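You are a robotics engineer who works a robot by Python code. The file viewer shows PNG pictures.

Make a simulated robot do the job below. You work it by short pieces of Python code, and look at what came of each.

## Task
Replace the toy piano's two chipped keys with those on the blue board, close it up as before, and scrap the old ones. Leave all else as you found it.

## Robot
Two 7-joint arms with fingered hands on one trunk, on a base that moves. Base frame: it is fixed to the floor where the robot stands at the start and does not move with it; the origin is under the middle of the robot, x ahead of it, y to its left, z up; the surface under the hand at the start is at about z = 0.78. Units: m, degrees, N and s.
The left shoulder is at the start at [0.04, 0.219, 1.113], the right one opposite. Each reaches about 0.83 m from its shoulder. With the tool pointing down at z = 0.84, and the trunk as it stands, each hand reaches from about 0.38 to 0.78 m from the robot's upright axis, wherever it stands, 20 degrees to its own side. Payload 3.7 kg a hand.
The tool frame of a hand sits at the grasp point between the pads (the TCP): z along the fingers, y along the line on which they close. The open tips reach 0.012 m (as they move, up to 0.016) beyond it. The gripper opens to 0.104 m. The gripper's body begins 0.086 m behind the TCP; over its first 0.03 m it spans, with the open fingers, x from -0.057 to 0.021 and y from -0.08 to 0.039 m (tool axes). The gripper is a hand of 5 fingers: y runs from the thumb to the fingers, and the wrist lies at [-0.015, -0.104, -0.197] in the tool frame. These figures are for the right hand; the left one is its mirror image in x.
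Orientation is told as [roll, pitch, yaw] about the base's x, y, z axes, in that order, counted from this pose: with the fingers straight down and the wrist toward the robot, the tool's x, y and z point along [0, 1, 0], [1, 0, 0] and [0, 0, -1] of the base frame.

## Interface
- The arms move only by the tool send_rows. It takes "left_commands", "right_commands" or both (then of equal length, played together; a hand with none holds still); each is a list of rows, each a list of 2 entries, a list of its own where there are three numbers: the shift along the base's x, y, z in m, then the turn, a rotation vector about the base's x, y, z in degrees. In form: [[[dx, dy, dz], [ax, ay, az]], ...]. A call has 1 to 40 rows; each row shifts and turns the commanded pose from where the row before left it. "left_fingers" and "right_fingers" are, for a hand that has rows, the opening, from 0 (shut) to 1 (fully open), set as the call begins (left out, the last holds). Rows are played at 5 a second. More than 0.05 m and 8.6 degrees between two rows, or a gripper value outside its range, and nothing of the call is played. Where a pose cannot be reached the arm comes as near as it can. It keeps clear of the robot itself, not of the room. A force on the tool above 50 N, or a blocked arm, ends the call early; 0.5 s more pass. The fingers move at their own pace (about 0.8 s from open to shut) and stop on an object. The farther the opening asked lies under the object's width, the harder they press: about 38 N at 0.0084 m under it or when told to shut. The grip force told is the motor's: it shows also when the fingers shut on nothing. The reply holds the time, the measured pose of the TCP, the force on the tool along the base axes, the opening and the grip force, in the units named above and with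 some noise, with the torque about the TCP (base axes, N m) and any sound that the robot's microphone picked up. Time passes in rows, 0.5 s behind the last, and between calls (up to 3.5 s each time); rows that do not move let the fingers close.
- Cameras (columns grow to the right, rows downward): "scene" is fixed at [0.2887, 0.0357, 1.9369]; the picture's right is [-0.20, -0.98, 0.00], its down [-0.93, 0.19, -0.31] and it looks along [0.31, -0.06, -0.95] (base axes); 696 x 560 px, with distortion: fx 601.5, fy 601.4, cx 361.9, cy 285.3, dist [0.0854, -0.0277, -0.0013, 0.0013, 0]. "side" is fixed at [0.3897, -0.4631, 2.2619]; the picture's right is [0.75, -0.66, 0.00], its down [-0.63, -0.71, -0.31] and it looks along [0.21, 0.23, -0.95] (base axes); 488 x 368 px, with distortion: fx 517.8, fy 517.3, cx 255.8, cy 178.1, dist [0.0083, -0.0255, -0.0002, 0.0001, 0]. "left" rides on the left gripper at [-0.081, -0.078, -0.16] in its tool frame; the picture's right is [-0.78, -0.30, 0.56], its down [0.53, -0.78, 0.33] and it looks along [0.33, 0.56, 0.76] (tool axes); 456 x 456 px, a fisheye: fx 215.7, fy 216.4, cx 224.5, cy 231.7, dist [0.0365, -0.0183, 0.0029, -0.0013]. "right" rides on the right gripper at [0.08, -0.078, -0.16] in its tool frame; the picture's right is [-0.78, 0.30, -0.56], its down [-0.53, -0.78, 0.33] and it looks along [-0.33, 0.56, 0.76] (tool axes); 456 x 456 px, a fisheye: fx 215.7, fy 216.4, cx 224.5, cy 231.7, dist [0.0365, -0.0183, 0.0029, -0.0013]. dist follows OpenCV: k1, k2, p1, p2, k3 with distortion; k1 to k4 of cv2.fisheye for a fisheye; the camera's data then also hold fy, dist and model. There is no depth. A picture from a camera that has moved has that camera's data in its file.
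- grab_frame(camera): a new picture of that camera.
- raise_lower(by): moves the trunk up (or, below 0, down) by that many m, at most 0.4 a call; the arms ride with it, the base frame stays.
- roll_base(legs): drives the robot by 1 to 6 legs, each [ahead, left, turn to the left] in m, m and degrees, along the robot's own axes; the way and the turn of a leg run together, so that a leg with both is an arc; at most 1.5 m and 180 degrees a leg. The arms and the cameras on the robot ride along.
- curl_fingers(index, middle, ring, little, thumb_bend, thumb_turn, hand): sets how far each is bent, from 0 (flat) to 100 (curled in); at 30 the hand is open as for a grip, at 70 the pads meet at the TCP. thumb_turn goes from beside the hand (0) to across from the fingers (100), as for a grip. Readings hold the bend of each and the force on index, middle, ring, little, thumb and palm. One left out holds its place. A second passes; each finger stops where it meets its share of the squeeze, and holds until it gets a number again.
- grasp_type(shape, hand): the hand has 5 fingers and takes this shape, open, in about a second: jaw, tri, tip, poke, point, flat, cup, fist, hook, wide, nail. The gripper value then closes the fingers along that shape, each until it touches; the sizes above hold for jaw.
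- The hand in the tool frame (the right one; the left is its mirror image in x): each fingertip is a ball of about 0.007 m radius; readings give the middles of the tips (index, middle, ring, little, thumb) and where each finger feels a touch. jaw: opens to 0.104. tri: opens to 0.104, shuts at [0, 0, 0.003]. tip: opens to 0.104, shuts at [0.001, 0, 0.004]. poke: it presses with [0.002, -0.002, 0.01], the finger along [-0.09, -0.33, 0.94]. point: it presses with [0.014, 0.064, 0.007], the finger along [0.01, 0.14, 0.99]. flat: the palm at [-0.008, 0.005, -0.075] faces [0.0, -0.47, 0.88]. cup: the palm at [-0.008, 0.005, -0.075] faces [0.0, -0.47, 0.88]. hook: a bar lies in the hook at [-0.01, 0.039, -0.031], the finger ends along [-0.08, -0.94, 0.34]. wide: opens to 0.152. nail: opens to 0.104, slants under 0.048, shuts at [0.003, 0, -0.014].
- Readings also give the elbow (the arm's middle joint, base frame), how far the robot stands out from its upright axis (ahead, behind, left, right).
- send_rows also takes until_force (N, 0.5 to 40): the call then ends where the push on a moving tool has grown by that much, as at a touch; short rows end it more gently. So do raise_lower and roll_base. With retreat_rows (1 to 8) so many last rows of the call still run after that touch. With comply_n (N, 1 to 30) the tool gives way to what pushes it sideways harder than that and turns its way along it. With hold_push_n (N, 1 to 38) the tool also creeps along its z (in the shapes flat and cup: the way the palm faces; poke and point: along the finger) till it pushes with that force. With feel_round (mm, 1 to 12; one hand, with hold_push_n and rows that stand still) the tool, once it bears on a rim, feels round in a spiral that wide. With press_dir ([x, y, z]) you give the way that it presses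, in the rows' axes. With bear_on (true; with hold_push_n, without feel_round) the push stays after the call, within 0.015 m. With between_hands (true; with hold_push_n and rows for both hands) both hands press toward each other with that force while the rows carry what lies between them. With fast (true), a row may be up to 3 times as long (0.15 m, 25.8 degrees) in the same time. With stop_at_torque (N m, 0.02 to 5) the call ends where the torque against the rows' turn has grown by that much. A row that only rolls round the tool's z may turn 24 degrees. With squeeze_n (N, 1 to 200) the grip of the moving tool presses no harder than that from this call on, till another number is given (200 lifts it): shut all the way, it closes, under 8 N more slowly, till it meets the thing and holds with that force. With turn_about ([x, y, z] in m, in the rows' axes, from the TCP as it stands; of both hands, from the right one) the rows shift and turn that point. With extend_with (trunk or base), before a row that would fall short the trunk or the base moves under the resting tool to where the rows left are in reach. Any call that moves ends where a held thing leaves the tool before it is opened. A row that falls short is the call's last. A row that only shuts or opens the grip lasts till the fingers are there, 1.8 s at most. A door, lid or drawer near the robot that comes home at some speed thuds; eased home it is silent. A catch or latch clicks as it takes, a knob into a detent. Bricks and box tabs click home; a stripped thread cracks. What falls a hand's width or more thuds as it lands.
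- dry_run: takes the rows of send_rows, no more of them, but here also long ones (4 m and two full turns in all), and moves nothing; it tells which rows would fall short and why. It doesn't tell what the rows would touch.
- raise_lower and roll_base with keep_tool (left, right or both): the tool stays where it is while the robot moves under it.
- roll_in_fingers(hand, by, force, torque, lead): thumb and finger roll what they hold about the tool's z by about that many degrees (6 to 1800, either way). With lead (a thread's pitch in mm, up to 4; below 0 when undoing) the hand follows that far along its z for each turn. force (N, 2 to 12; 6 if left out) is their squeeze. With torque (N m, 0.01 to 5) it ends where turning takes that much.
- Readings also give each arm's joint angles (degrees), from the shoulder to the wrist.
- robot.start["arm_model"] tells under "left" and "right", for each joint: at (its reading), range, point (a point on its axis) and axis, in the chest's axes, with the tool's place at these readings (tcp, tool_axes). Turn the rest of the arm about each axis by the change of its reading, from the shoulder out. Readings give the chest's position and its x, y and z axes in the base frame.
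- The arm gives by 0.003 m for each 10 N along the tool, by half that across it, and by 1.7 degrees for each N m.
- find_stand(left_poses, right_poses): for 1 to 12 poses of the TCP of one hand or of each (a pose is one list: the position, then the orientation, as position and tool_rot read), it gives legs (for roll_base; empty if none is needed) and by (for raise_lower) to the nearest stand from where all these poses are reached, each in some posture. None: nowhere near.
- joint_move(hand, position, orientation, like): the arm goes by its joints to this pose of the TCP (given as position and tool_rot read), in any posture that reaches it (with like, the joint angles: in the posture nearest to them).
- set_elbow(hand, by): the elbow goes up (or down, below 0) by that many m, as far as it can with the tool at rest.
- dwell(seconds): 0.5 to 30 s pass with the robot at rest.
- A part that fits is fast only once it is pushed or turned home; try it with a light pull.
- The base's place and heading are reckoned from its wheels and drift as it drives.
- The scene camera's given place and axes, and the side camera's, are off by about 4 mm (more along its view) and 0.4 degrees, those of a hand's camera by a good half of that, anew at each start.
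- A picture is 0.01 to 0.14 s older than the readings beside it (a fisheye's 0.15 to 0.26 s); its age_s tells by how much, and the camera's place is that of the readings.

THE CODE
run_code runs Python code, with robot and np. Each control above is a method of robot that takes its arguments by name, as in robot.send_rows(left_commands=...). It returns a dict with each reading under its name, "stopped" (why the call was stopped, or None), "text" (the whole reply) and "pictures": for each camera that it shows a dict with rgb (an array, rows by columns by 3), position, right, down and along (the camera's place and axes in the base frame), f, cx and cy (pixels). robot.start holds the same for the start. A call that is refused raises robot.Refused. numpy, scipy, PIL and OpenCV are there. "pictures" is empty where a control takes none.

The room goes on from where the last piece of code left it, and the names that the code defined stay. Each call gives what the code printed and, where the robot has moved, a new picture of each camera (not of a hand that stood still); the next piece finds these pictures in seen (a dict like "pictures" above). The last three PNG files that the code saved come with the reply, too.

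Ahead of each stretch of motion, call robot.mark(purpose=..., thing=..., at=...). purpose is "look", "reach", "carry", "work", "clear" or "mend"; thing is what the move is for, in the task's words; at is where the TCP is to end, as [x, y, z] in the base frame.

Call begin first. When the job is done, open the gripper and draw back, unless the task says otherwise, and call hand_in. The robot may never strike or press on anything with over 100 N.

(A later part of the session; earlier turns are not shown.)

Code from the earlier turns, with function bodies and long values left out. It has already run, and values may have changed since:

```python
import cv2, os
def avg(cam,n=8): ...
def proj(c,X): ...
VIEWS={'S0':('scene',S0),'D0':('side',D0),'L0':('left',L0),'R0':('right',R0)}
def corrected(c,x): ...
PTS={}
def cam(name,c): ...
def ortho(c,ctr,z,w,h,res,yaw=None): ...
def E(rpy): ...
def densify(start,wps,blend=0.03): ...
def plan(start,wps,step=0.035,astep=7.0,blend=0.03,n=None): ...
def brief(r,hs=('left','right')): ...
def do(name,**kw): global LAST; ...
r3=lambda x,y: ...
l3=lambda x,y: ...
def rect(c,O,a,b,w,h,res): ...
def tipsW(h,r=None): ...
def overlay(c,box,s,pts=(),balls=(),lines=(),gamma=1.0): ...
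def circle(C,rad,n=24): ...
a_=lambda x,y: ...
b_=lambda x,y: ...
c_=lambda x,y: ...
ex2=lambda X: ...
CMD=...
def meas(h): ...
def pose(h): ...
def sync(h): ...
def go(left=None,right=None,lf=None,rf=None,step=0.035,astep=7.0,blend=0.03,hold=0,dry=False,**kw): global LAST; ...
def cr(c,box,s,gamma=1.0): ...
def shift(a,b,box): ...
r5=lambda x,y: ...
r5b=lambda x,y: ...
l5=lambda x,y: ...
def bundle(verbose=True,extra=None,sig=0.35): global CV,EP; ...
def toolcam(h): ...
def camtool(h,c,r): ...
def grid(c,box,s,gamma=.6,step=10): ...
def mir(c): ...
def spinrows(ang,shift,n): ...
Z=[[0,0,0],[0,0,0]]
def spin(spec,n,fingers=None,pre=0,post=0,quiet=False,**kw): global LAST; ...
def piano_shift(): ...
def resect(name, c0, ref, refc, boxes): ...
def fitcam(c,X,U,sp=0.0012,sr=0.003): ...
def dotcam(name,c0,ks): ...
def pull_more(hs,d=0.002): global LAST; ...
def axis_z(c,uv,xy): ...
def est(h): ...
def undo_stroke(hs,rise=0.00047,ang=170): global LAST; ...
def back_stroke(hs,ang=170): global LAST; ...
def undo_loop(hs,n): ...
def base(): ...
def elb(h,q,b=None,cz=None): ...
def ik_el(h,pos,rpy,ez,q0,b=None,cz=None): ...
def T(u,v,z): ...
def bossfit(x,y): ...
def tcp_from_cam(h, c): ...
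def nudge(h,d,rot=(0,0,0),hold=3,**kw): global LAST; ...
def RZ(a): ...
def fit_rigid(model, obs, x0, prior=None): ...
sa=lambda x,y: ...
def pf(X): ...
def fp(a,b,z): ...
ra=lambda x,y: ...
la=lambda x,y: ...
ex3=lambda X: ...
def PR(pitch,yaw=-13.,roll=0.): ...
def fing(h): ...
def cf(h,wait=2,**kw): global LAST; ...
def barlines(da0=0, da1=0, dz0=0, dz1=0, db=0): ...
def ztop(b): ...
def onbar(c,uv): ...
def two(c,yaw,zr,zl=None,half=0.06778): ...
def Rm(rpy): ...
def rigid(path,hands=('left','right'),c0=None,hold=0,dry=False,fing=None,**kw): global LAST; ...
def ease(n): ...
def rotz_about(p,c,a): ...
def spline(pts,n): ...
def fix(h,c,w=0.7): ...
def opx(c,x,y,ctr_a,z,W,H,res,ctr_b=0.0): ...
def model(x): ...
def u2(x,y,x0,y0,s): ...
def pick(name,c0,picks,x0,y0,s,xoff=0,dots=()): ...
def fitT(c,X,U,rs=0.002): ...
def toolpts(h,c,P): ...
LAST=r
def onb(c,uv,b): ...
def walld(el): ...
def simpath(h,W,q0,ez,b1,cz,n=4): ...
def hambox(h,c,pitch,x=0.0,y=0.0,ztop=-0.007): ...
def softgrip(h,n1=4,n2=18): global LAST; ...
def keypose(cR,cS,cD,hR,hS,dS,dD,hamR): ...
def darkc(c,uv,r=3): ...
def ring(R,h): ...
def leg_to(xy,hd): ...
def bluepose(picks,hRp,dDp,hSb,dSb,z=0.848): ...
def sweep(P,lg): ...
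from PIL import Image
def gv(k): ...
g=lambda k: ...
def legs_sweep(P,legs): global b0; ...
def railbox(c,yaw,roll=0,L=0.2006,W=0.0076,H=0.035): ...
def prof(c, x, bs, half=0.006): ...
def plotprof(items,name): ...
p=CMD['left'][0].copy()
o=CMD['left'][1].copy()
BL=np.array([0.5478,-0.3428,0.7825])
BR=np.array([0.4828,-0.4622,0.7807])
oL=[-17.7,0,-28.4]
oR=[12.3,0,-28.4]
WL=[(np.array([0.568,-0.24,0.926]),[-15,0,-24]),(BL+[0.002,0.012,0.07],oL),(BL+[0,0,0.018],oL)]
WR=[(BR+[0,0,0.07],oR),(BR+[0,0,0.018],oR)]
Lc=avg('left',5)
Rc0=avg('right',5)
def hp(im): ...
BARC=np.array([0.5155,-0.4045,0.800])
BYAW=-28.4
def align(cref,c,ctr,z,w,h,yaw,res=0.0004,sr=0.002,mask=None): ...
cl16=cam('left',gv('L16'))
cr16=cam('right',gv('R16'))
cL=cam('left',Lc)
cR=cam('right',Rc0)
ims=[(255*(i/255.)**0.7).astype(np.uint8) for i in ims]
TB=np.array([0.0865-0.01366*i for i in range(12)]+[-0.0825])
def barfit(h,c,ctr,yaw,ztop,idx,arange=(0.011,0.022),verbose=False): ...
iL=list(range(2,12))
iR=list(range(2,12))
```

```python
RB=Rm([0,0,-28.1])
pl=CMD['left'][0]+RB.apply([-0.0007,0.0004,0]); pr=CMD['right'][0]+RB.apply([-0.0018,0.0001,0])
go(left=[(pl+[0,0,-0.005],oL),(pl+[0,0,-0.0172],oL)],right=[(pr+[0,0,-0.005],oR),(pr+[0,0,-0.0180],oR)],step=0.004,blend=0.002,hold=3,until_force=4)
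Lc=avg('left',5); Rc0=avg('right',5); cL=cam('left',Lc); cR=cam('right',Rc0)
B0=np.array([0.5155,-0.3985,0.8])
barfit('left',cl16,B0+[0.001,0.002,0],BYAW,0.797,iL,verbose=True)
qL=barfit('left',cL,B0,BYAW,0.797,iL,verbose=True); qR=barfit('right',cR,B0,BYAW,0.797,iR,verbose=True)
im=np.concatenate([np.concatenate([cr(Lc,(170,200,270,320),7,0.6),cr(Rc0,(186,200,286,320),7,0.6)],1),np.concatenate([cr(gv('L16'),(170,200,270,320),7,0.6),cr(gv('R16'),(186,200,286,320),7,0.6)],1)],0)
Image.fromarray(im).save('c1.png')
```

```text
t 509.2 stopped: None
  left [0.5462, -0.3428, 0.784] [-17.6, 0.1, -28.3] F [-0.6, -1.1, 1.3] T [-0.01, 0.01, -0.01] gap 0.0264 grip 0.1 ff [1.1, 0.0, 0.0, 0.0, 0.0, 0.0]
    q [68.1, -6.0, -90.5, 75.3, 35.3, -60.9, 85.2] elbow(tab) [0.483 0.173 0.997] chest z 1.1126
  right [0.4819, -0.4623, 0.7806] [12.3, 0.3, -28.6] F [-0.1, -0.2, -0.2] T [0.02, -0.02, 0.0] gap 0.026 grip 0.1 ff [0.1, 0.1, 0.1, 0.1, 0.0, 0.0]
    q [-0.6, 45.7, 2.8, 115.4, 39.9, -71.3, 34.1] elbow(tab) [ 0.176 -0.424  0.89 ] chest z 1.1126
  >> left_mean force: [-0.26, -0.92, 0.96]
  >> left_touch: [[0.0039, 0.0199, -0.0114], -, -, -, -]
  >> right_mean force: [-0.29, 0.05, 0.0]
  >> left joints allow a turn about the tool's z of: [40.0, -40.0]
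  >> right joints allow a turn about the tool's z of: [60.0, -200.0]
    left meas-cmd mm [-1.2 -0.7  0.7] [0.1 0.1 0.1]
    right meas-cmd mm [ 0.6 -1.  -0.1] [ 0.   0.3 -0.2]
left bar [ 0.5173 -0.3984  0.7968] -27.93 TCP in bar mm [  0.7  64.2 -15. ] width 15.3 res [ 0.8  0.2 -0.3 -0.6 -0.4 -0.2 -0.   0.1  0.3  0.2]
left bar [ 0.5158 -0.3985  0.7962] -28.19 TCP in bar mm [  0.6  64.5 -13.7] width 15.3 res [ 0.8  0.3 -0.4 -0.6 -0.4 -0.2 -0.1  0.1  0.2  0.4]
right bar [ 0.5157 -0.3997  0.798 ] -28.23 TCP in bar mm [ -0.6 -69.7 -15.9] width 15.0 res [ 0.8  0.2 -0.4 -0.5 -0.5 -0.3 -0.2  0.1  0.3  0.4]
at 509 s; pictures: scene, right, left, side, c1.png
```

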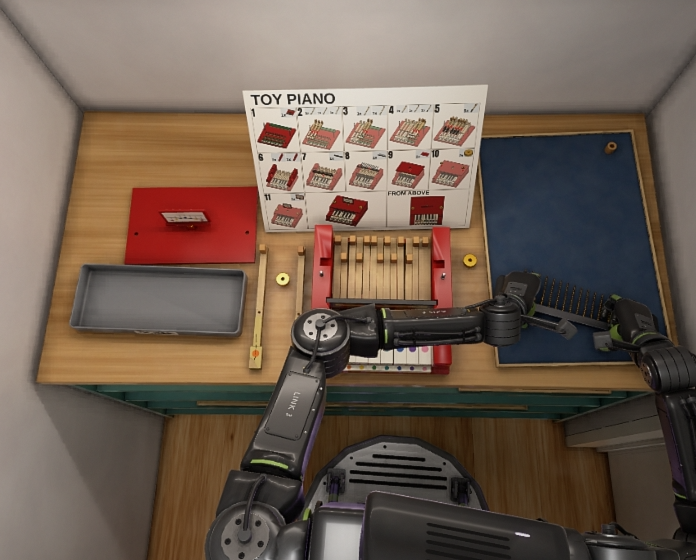

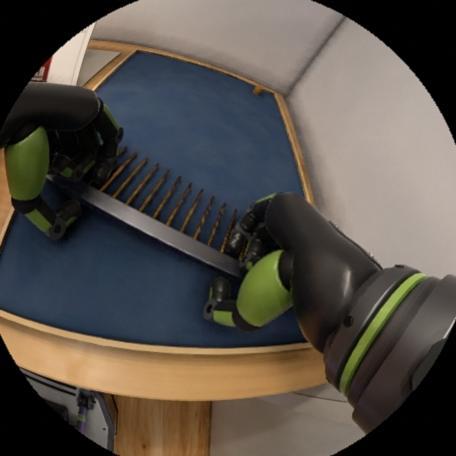

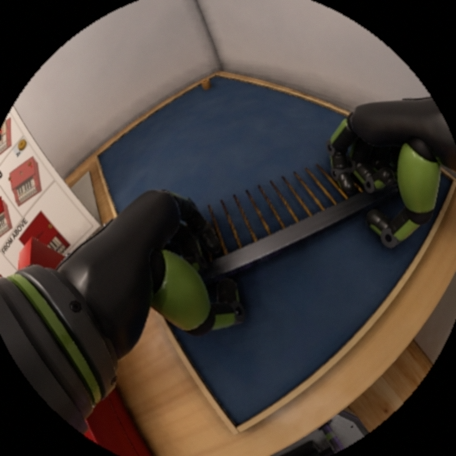

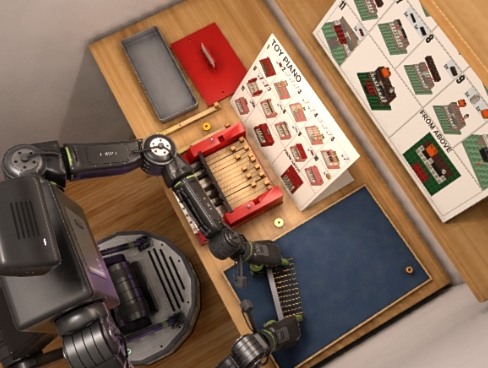

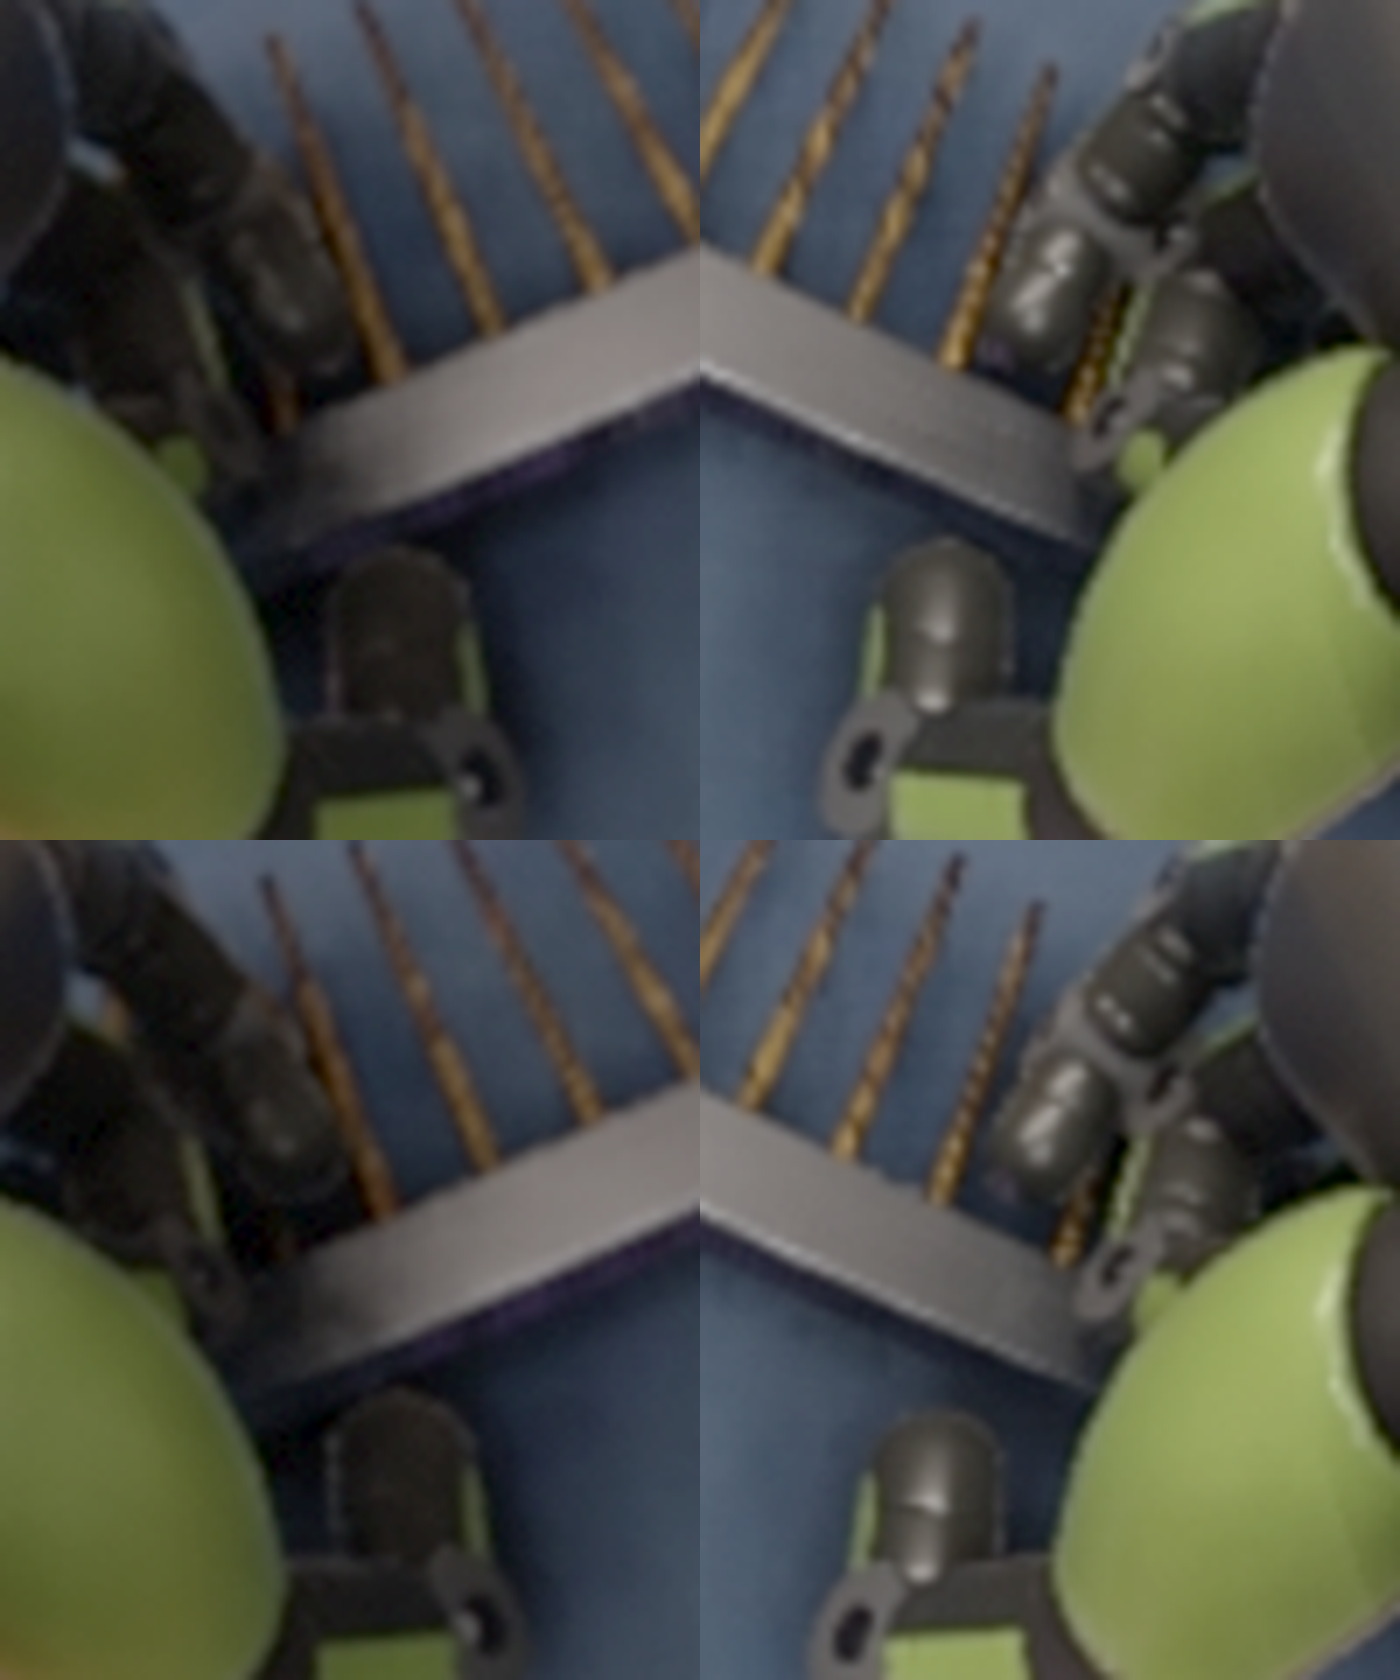

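```python
robot.mark(purpose='carry',thing='tine bar',at=[float(x) for x in fp(0.027,0.065,0.853)])
dl=RB.apply([0.0003,-0.0004,-0.0014]); dr=RB.apply([0.0005,-0.0009,-0.0009])
r=do('send_rows',left_commands=[[list(map(float,dl)),[0,0,0]]]+[Z]*4,right_commands=[[list(map(float,dr)),[0,0,0]]]+[Z]*4,left_fingers=0.0,right_fingers=0.0,squeeze_n=12)
CMD['left'][0]=CMD['left'][0]+dl; CMD['right'][0]=CMD['right'][0]+dr
Lc=avg('left',5); Rc0=avg('right',5); cL=cam('left',Lc); cR=cam('right',Rc0)
qL=barfit('left',cL,B0,BYAW,0.797,iL,verbose=True); qR=barfit('right',cR,B0,BYAW,0.797,iR,verbose=True)
im=np.concatenate([np.concatenate([cr(Lc,(170,200,270,320),7,0.6),cr(Rc0,(186,200,286,320),7,0.6)],1),np.concatenate([cr(gv('L15'),(170,200,270,320),7,0.6),cr(gv('R15'),(186,200,286,320),7,0.6)],1)],0)
Image.fromarray(im).save('c1.png'); VIEWS['L55']=('left',Lc); VIEWS['R55']=('right',Rc0)
```

```text
t 510.7 stopped: None
  left [0.5468, -0.3434, 0.7822] [-17.6, 0.1, -28.3] F [0.7, 2.6, 1.7] T [-0.04, 0.0, 0.04] gap 0.0114 grip 11.9 ff [11.5, 0.0, 0.0, 0.0, 11.1, 0.1]
    q [67.9, -5.9, -90.6, 75.0, 35.2, -60.7, 85.1] elbow(tab) [0.483 0.176 0.994] chest z 1.1123
  right [0.4822, -0.4653, 0.7819] [12.3, 0.3, -28.6] F [-1.9, -1.5, 1.5] T [0.04, -0.07, -0.01] gap 0.011 grip 11.9 ff [10.5, 0.1, 0.0, 0.0, 11.4, 0.1]
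    q [-0.6, 45.8, 2.8, 115.0, 40.0, -71.0, 33.8] elbow(tab) [ 0.176 -0.424  0.89 ] chest z 1.1123
  >> left_mean force: [0.71, -0.52, 2.09]
  >> left_touch: [[-0.003, 0.007, -0.0111], -, -, -, [-0.0013, -0.01, -0.0113]]
  >> right_mean force: [-0.02, -0.34, 1.65]
  >> right_touch: [[0.0023, 0.008, -0.0113], -, -, -, [0.0028, -0.0089, -0.0134]]
  >> left joints allow a turn about the tool's z of: [40.0, -40.0]
  >> right joints allow a turn about the tool's z of: [60.0, -200.0]
left bar [ 0.5119 -0.398   0.7964] -27.84 TCP in bar mm [  4.   64.9 -15.2] width 15.0 res [ 1.2  0.1 -0.6 -0.6 -0.5 -0.2 -0.   0.1  0.3  0.3]
right bar [ 0.5146 -0.4004  0.7973] -27.86 TCP in bar mm [  0.8 -70.5 -16.4] width 15.0 res [ 0.7  0.3 -0.4 -0.6 -0.4 -0.2 -0.1 -0.   0.3  0.3]
at 511 s; pictures: scene, right, left, side, c1.png
```

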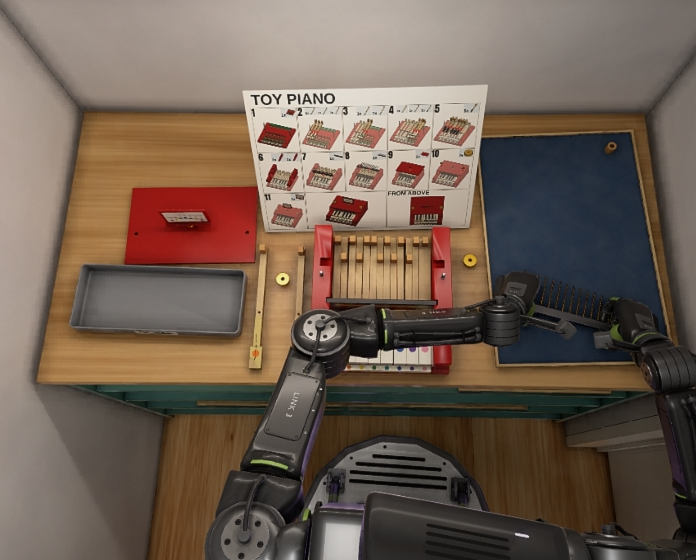

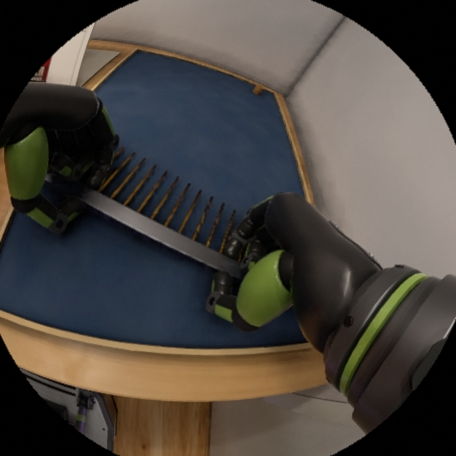

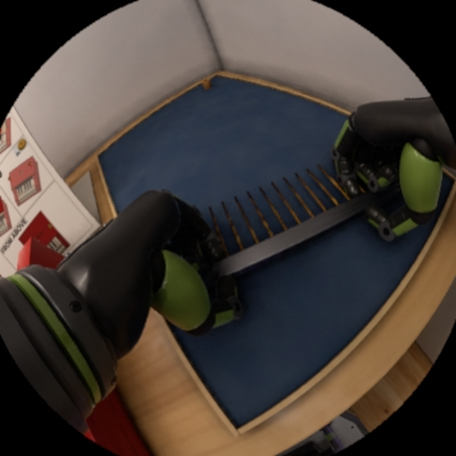

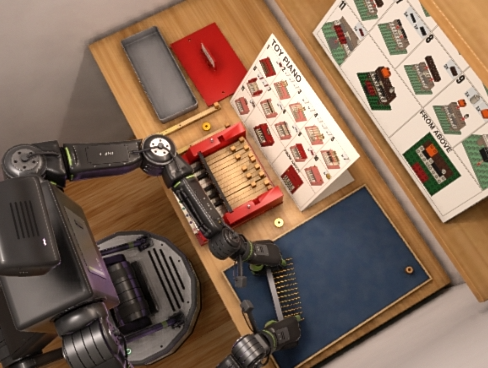

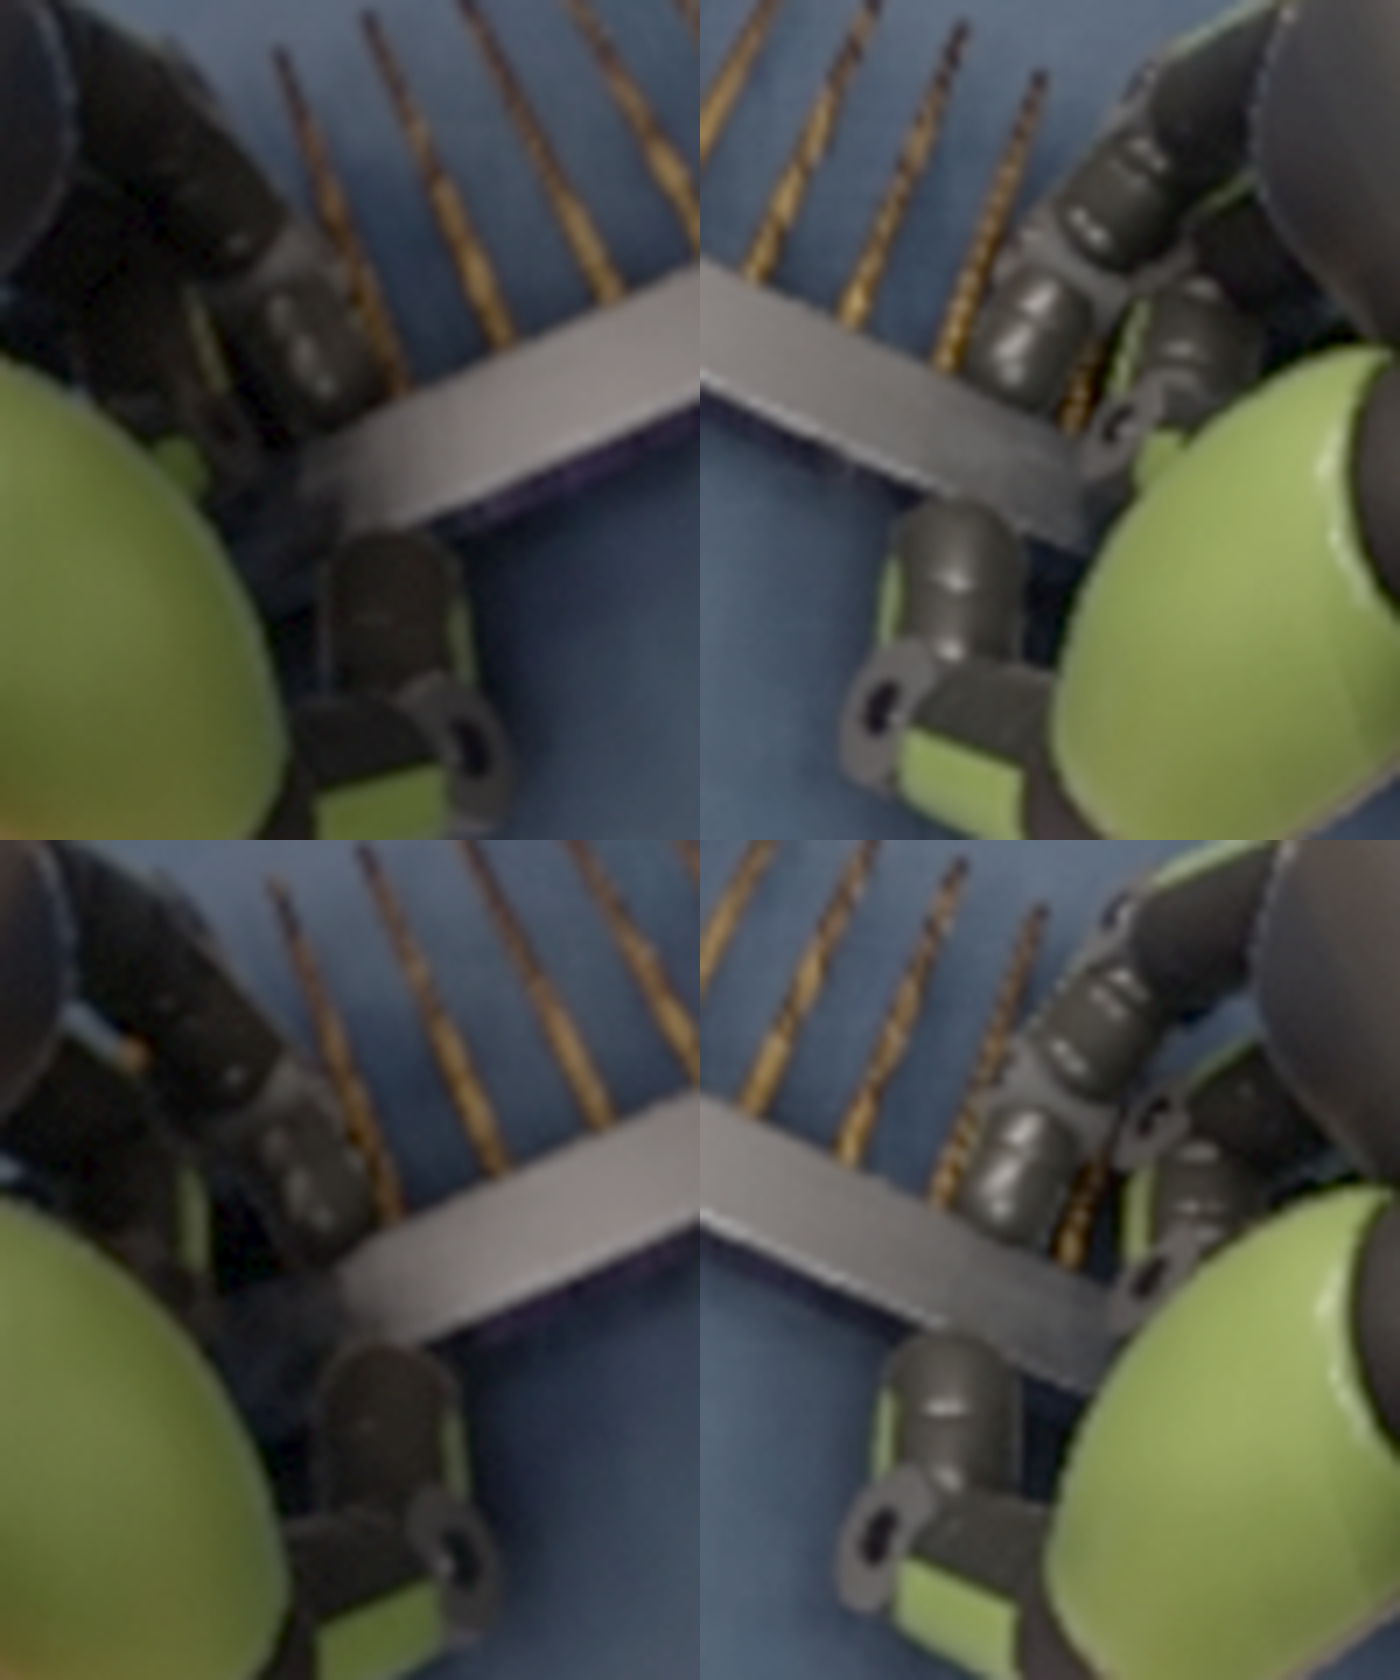

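```python
from scipy.spatial.transform import Rotation as Rot
I=Rot.identity()
c0=np.mean([CMD[h][0] for h in('left','right')],0)
r=rigid([(c0+[0,0,z],I) for z in(0.001,0.004,0.009,0.016,0.022)],hold=2)
ok=all(0.0095<r[h+'_finger_gap']<0.0135 for h in('left','right')) and r['left_mean force'][2]+r['right_mean force'][2]<-2.4
print(ok)
if ok:
    c0=np.mean([CMD[h][0] for h in('left','right')],0)
    r=rigid([(c0+np.array([0.0,0.012*e*e,0.104*e]),I) for e in ease(9)],hold=2)
    Lc=avg('left',4); Rc0=avg('right',4); cL=cam('left',Lc); cR=cam('right',Rc0)
    Bn=B0+[-0.002,0.011,0]
    qL=barfit('left',cL,Bn,-27.9,0.923,iL,verbose=True); qR=barfit('right',cR,Bn,-27.9,0.923,iR,verbose=True)
    im=np.concatenate([cr(Lc,(150,150,400,340),3,0.6),cr(Rc0,(56,150,306,340),3,0.6)],1); Image.fromarray(im).save('c1.png')
```

```text
t 512.5 stopped: None
  left [0.5475, -0.3438, 0.8042] [-17.6, 0.2, -28.3] F [0.2, 0.3, -2.4] T [-0.01, 0.0, -0.04] gap 0.0089 grip 12.0 ff [12.8, 0.0, 0.1, 0.0, 12.5, 0.0]
    q [69.7, -5.7, -88.8, 76.9, 36.9, -63.0, 84.3] elbow(tab) [0.487 0.174 1.005] chest z 1.1116
  right [0.4814, -0.4633, 0.8023] [12.3, 0.3, -28.6] F [0.1, -0.7, -1.5] T [-0.01, 0.01, 0.05] gap 0.0101 grip 11.5 ff [10.7, 0.0, 0.0, 0.0, 10.5, 0.0]
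    q [0.8, 47.2, 3.8, 117.2, 41.8, -74.2, 35.0] elbow(tab) [ 0.181 -0.429  0.897] chest z 1.1116
  >> left_mean force: [0.35, 0.0, -1.55]
  >> left_touch: [[-0.0017, 0.0072, -0.0111], -, -, -, [0.0, -0.0093, -0.0101]]
  >> right_mean force: [-0.21, 0.16, -1.21]
  >> right_touch: [[0.0012, 0.007, -0.0104], -, -, -, [0.0035, -0.0097, -0.0118]]
  >> left joints allow a turn about the tool's z of: [40.0, -50.0]
  >> right joints allow a turn about the tool's z of: [60.0, -200.0]
False
at 513 s; pictures: scene, right, left, side
```

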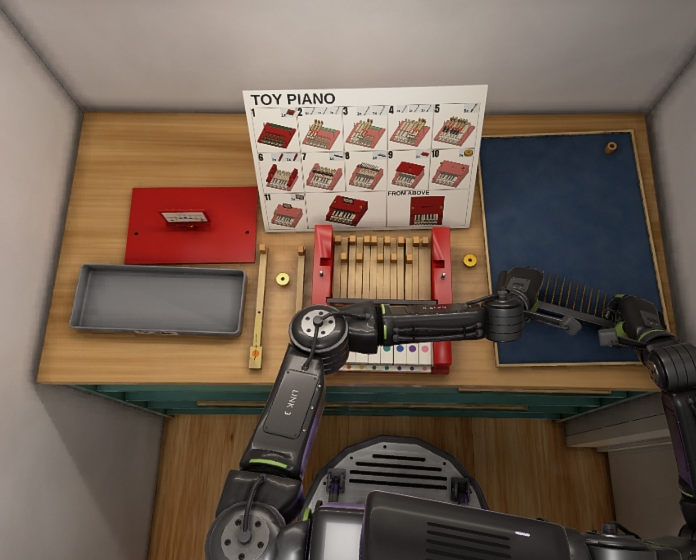

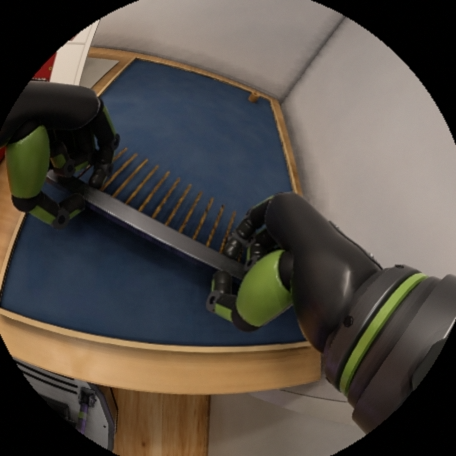

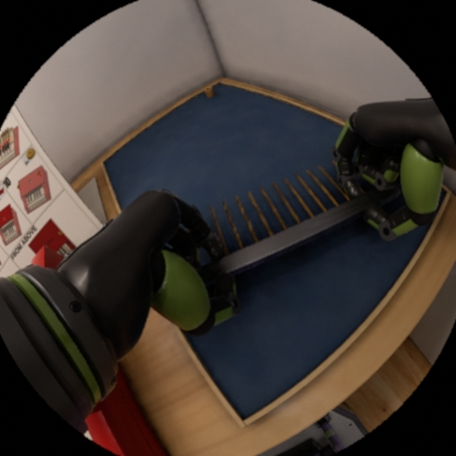

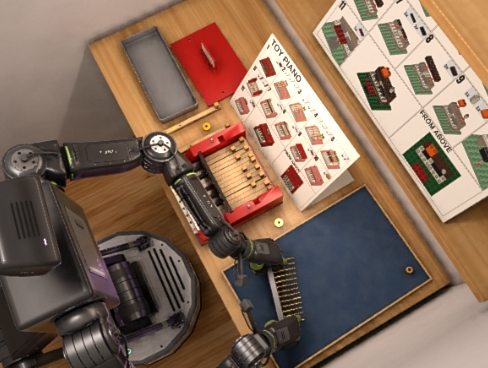

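```python
Lc=avg('left',5); Rc0=avg('right',5); cL=cam('left',Lc); cR=cam('right',Rc0)
qL=barfit('left',cL,B0+[-0.002,0,0],-27.9,0.819,iL,verbose=True); qR=barfit('right',cR,B0+[-0.002,0,0],-27.9,0.819,iR,verbose=True)
im=np.concatenate([np.concatenate([cr(Lc,(170,180,290,320),6,0.6),cr(Rc0,(166,180,286,320),6,0.6)],1),np.concatenate([cr(gv('L55'),(170,180,290,320),6,0.6),cr(gv('R55'),(166,180,286,320),6,0.6)],1)],0)
Image.fromarray(im).save('c1.png')
im=np.concatenate([np.concatenate([cr(Lc,(310,130,430,250),6,0.5),cr(Rc0,(20,120,140,240),6,0.5)],1),np.concatenate([cr(gv('L55'),(310,130,430,250),6,0.5),cr(gv('R55'),(20,120,140,240),6,0.5)],1)],0)
Image.fromarray(im).save('c2.png')
print(LAST['left_fingertips'],LAST['right_fingertips'],LAST['left_bend'],LAST['right_bend'])
```

```text
left bar [ 0.5146 -0.3993  0.8173] -28.61 TCP in bar mm [  1.8  64.9 -14.3] width 15.2 res [ 1.2 -0.1 -0.5 -0.6 -0.5 -0.2  0.   0.2  0.3  0.2]
right bar [ 0.5152 -0.4003  0.8173] -28.91 TCP in bar mm [  0.  -70.6 -15.1] width 14.9 res [ 0.5  0.3 -0.2 -0.4 -0.4 -0.2 -0.1  0.   0.2  0.3]
[[-0.0032, 0.011, -0.0127], [0.0092, -0.0026, -0.0585], [0.0249, -0.0039, -0.0652], [0.0372, -0.0056, -0.069], [-0.0022, -0.0156, -0.0146]] [[0.0028, 0.0117, -0.0135], [-0.0083, -0.0028, -0.0579], [-0.0241, -0.0045, -0.0651], [-0.0373, -0.0051, -0.0695], [0.0028, -0.014, -0.0152]] [74.0, 100.0, 100.0, 100.0, 50.0, 100.0] [74.0, 100.0, 100.0, 100.0, 50.0, 100.0]
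at 513 s; pictures: c1.png, c2.png
```

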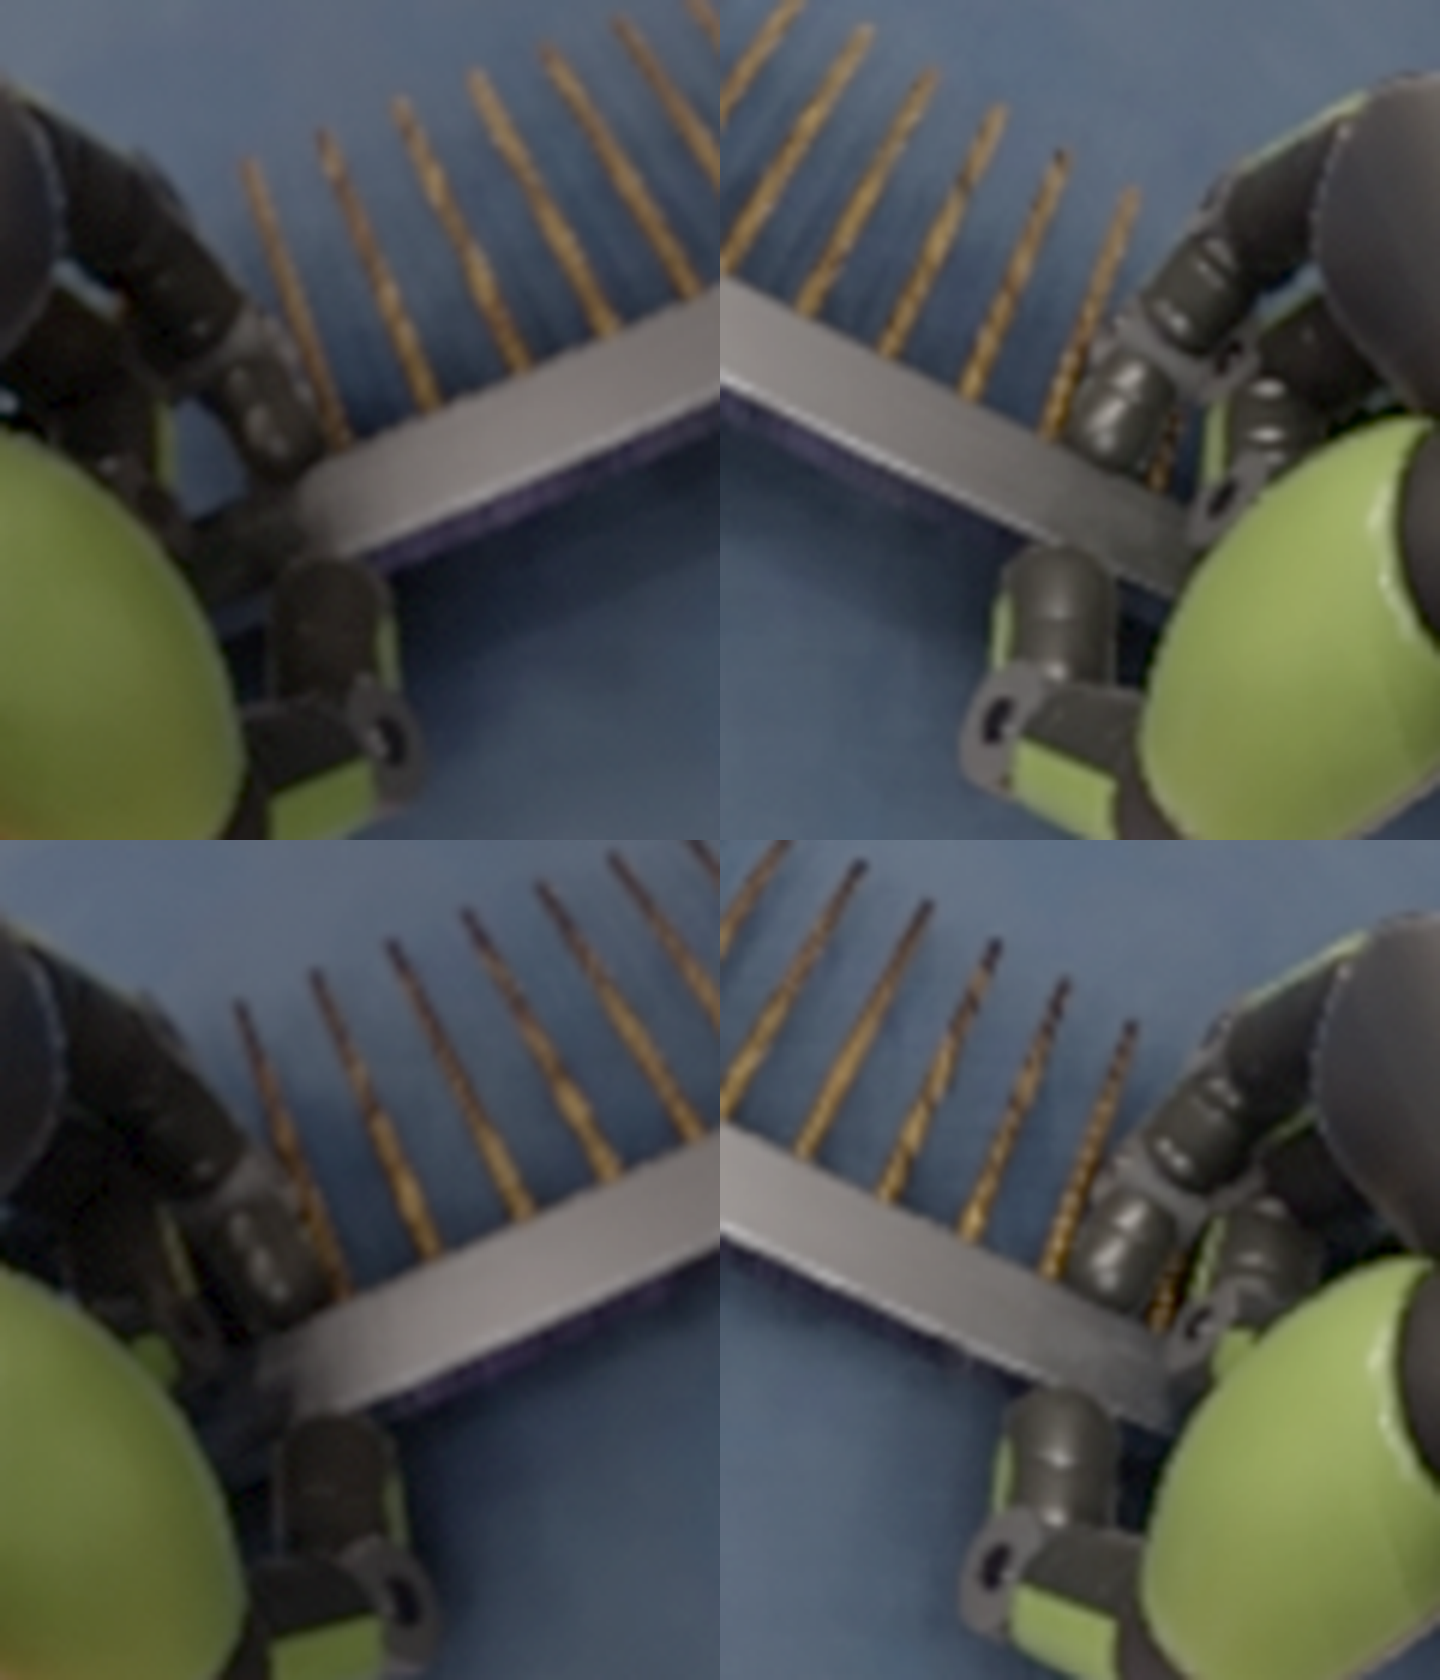

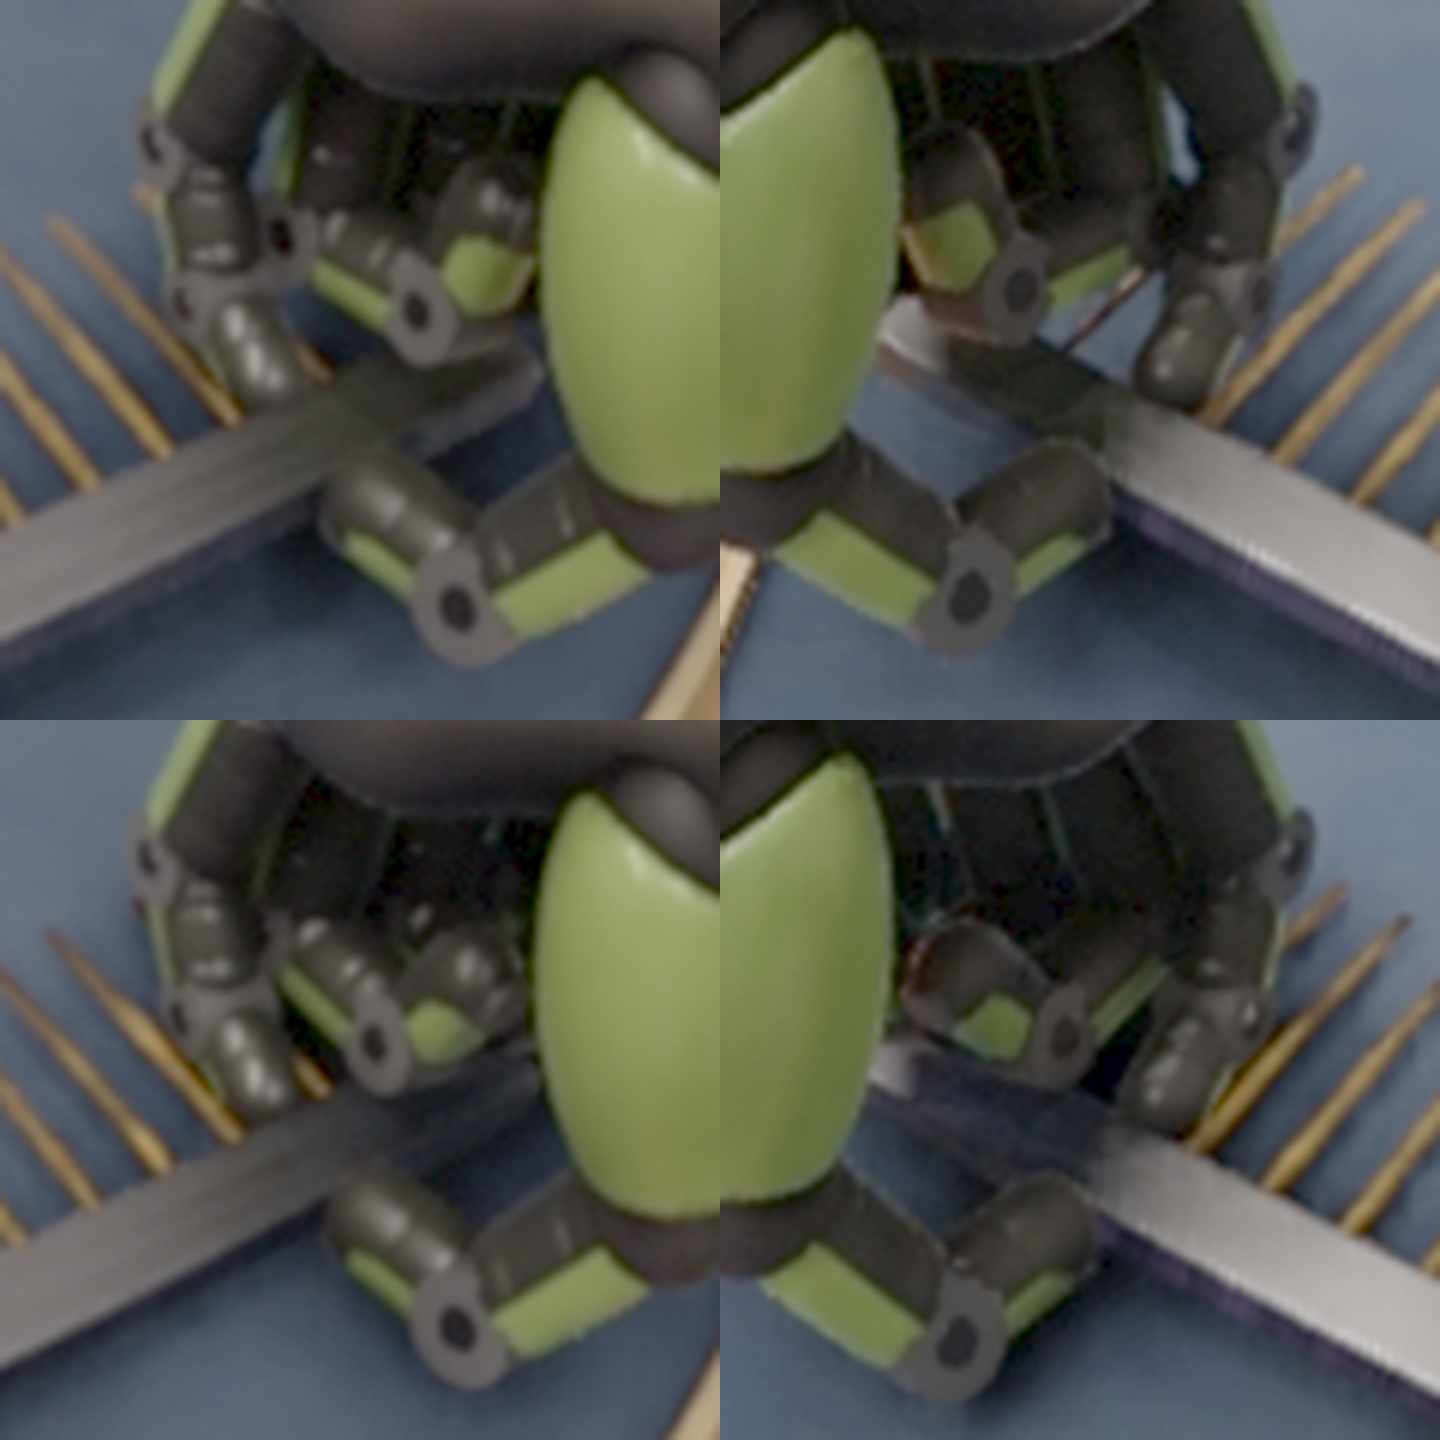

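```python
c0=np.mean([CMD[h][0] for h in('left','right')],0)
r=rigid([(c0+np.array([0.0,0.0,0.104*e]),I) for e in ease(9)])
ok=all(0.008<r[h+'_finger_gap']<0.0135 for h in('left','right'))
b0=base(); lg=leg_to((0.1478,-0.0016),2.9); print(lg)
o=sweep(LAST['right_elbow'],lg); print('elbow clearance',min(walld(x) for x in o),o[-1])
if ok and min(walld(x) for x in o)>0.1:
    pre={h:[CMD[h][0].copy(),CMD[h][1].copy()] for h in CMD}; bpre=base()
    r=do('roll_base',legs=[lg]); b1=base(); print(b1)
    Q=Rm([0,0,b1[2]-bpre[2]])
    for h in CMD:
        CMD[h]=[Q.apply(pre[h][0]-[bpre[0],bpre[1],0])+[b1[0],b1[1],0],(Q*Rm(pre[h][1])).as_euler('xyz',degrees=True)]; print(h,CMD[h],meas(h))
```

```text
t 514.8 stopped: None
  left [0.5479, -0.3441, 0.9088] [-17.6, 0.2, -28.3] F [0.1, 0.4, -1.4] T [0.03, 0.03, -0.01] gap 0.0089 grip 12.0 ff [12.3, 0.0, 0.1, 0.0, 12.0, 0.0]
    q [81.8, -5.2, -84.5, 81.8, 48.3, -70.4, 83.9] elbow(tab) [0.501 0.176 1.073] chest z 1.1144
  right [0.4823, -0.4643, 0.9058] [12.3, 0.3, -28.6] F [-0.9, -0.8, -1.6] T [0.01, -0.03, 0.01] gap 0.0101 grip 11.9 ff [10.8, 0.1, 0.0, 0.0, 10.8, 0.0]
    q [14.1, 53.7, 5.2, 121.6, 51.9, -88.7, 39.8] elbow(tab) [ 0.22  -0.454  0.942] chest z 1.1144
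  >> left_touch: [[-0.0014, 0.0068, -0.0116], -, -, -, [-0.0006, -0.0099, -0.0096]]
  >> right_touch: [[0.0009, 0.0069, -0.0118], -, -, -, [0.0037, -0.0087, -0.0117]]
  >> left joints allow a turn about the tool's z of: [110.0, -50.0]
  >> right joints allow a turn about the tool's z of: [130.0, -200.0]
[0.0016559366402795865, 0.00412952398085457, 18.7]
elbow clearance 0.09974522235526677 [ 0.3709 -0.4001  0.9416]
at 515 s; pictures: scene, right, left, side
```

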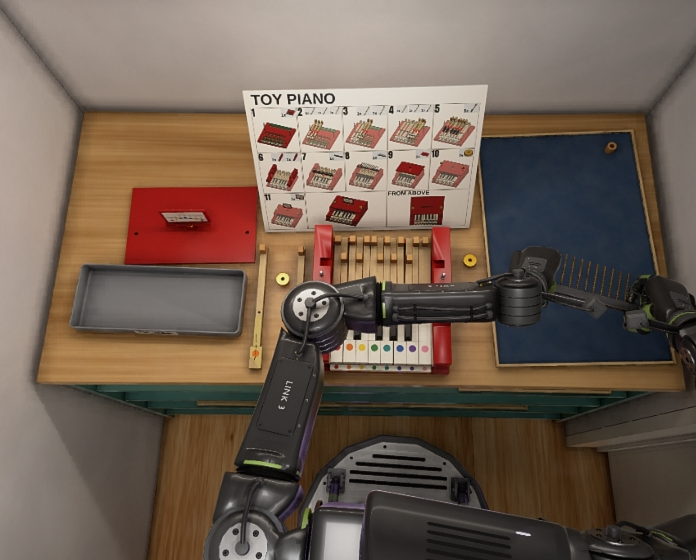

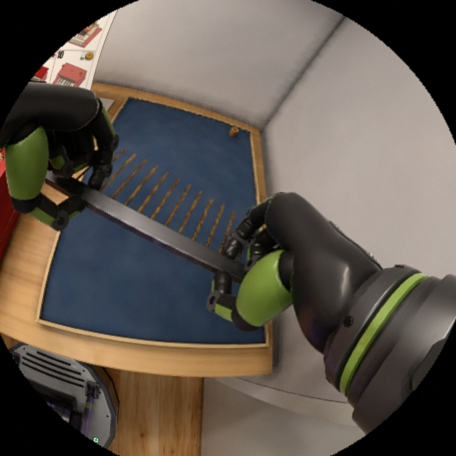

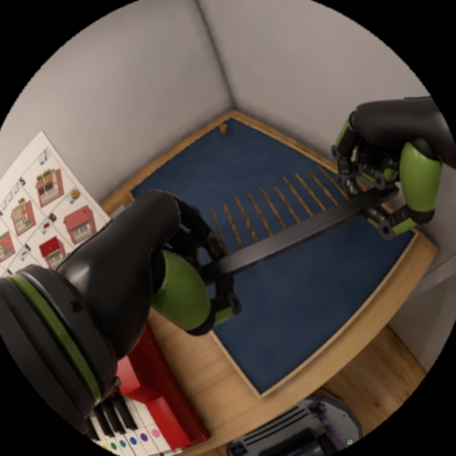

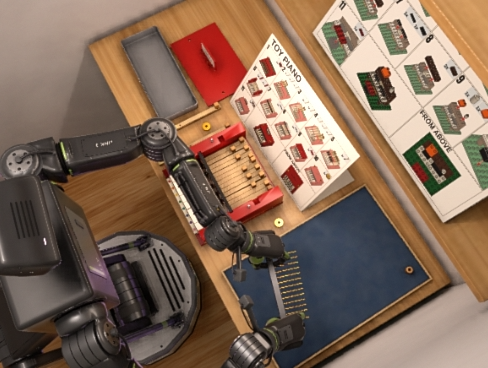

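```python
pre={h:[CMD[h][0].copy(),CMD[h][1].copy()] for h in CMD}; bpre=base()
r=do('roll_base',legs=[lg]); b1=base(); print(b1)
Q=Rm([0,0,b1[2]-bpre[2]])
for h in CMD:
    CMD[h]=[Q.apply(pre[h][0]-[bpre[0],bpre[1],0])+[b1[0],b1[1],0],(Q*Rm(pre[h][1])).as_euler('xyz',degrees=True)]; print(h,CMD[h],meas(h))
Lc=avg('left',4); Rc0=avg('right',4); cL=cam('left',Lc); cR=cam('right',Rc0)
Bn=Q.apply(np.array([0.515-bpre[0],-0.400-bpre[1],0]))+[b1[0],b1[1],0]; yb=-28.7+b1[2]-bpre[2]
qL=barfit('left',cL,Bn,yb,0.9215,iL,verbose=True); qR=barfit('right',cR,Bn,yb,0.9215,iR,verbose=True)
Image.fromarray(overlay(cR,(0,60,200,330),5,pts=[PTS[k] for k in ('studL','studR','pink','purple','tineFR','railBR','railFR')],gamma=0.8)).save('c1.png')
```

```text
t 516.3 stopped: None
  left [0.6358, -0.1935, 0.9077] [-17.6, 0.2, -9.5] F [-0.7, 0.3, -1.4] T [-0.04, 0.02, 0.01] gap 0.009 grip 11.5 ff [11.9, 0.0, 0.1, 0.1, 11.8, 0.0]
    q [81.8, -5.3, -84.5, 81.8, 48.3, -70.4, 84.0] elbow(tab) [0.437 0.288 1.074] chest z 1.1138
  right [0.6138, -0.3291, 0.9054] [12.4, 0.3, -9.9] F [-0.2, 0.4, -1.8] T [-0.02, -0.02, -0.03] gap 0.01 grip 11.9 ff [10.7, 0.1, 0.1, 0.1, 10.3, 0.0]
    q [14.0, 53.8, 5.3, 121.6, 51.9, -88.7, 39.8] elbow(tab) [ 0.374 -0.403  0.939] chest z 1.1138
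  >> left_touch: [[-0.0007, 0.0064, -0.0108], -, -, -, [-0.0013, -0.0093, -0.0099]]
  >> right_touch: [[0.001, 0.0073, -0.0117], -, -, -, [0.0022, -0.0093, -0.0132]]
(0.1473, -0.0043, 3.1)
left [array([ 0.6366, -0.1931,  0.9079]), array([-17.7,   0. ,  -9.5])] (array([ 0.6358, -0.1935,  0.9077]), array([-17.6,   0.2,  -9.5]))
right [array([ 0.6127, -0.3278,  0.9058]), array([12.3,  0. , -9.5])] (array([ 0.6138, -0.3291,  0.9054]), array([12.4,  0.3, -9.9]))
left bar [ 0.6256 -0.2604  0.9163] -8.91 TCP in bar mm [-0.6 67.8 -8.8] width 14.7 res [-0.6  2.8 -1.6 -3.   1.3  0.9  0.6  0.3  0.  -0.7]
right bar [ 0.6262 -0.2561  0.9171] -9.93 TCP in bar mm [ -0.6 -70.9 -12.3] width 14.7 res [-2.6  1.1  1.   0.2  0.4  0.2  1.5 -0.4 -0.5 -1. ]
at 516 s; pictures: scene, right, left, side, c1.png
```

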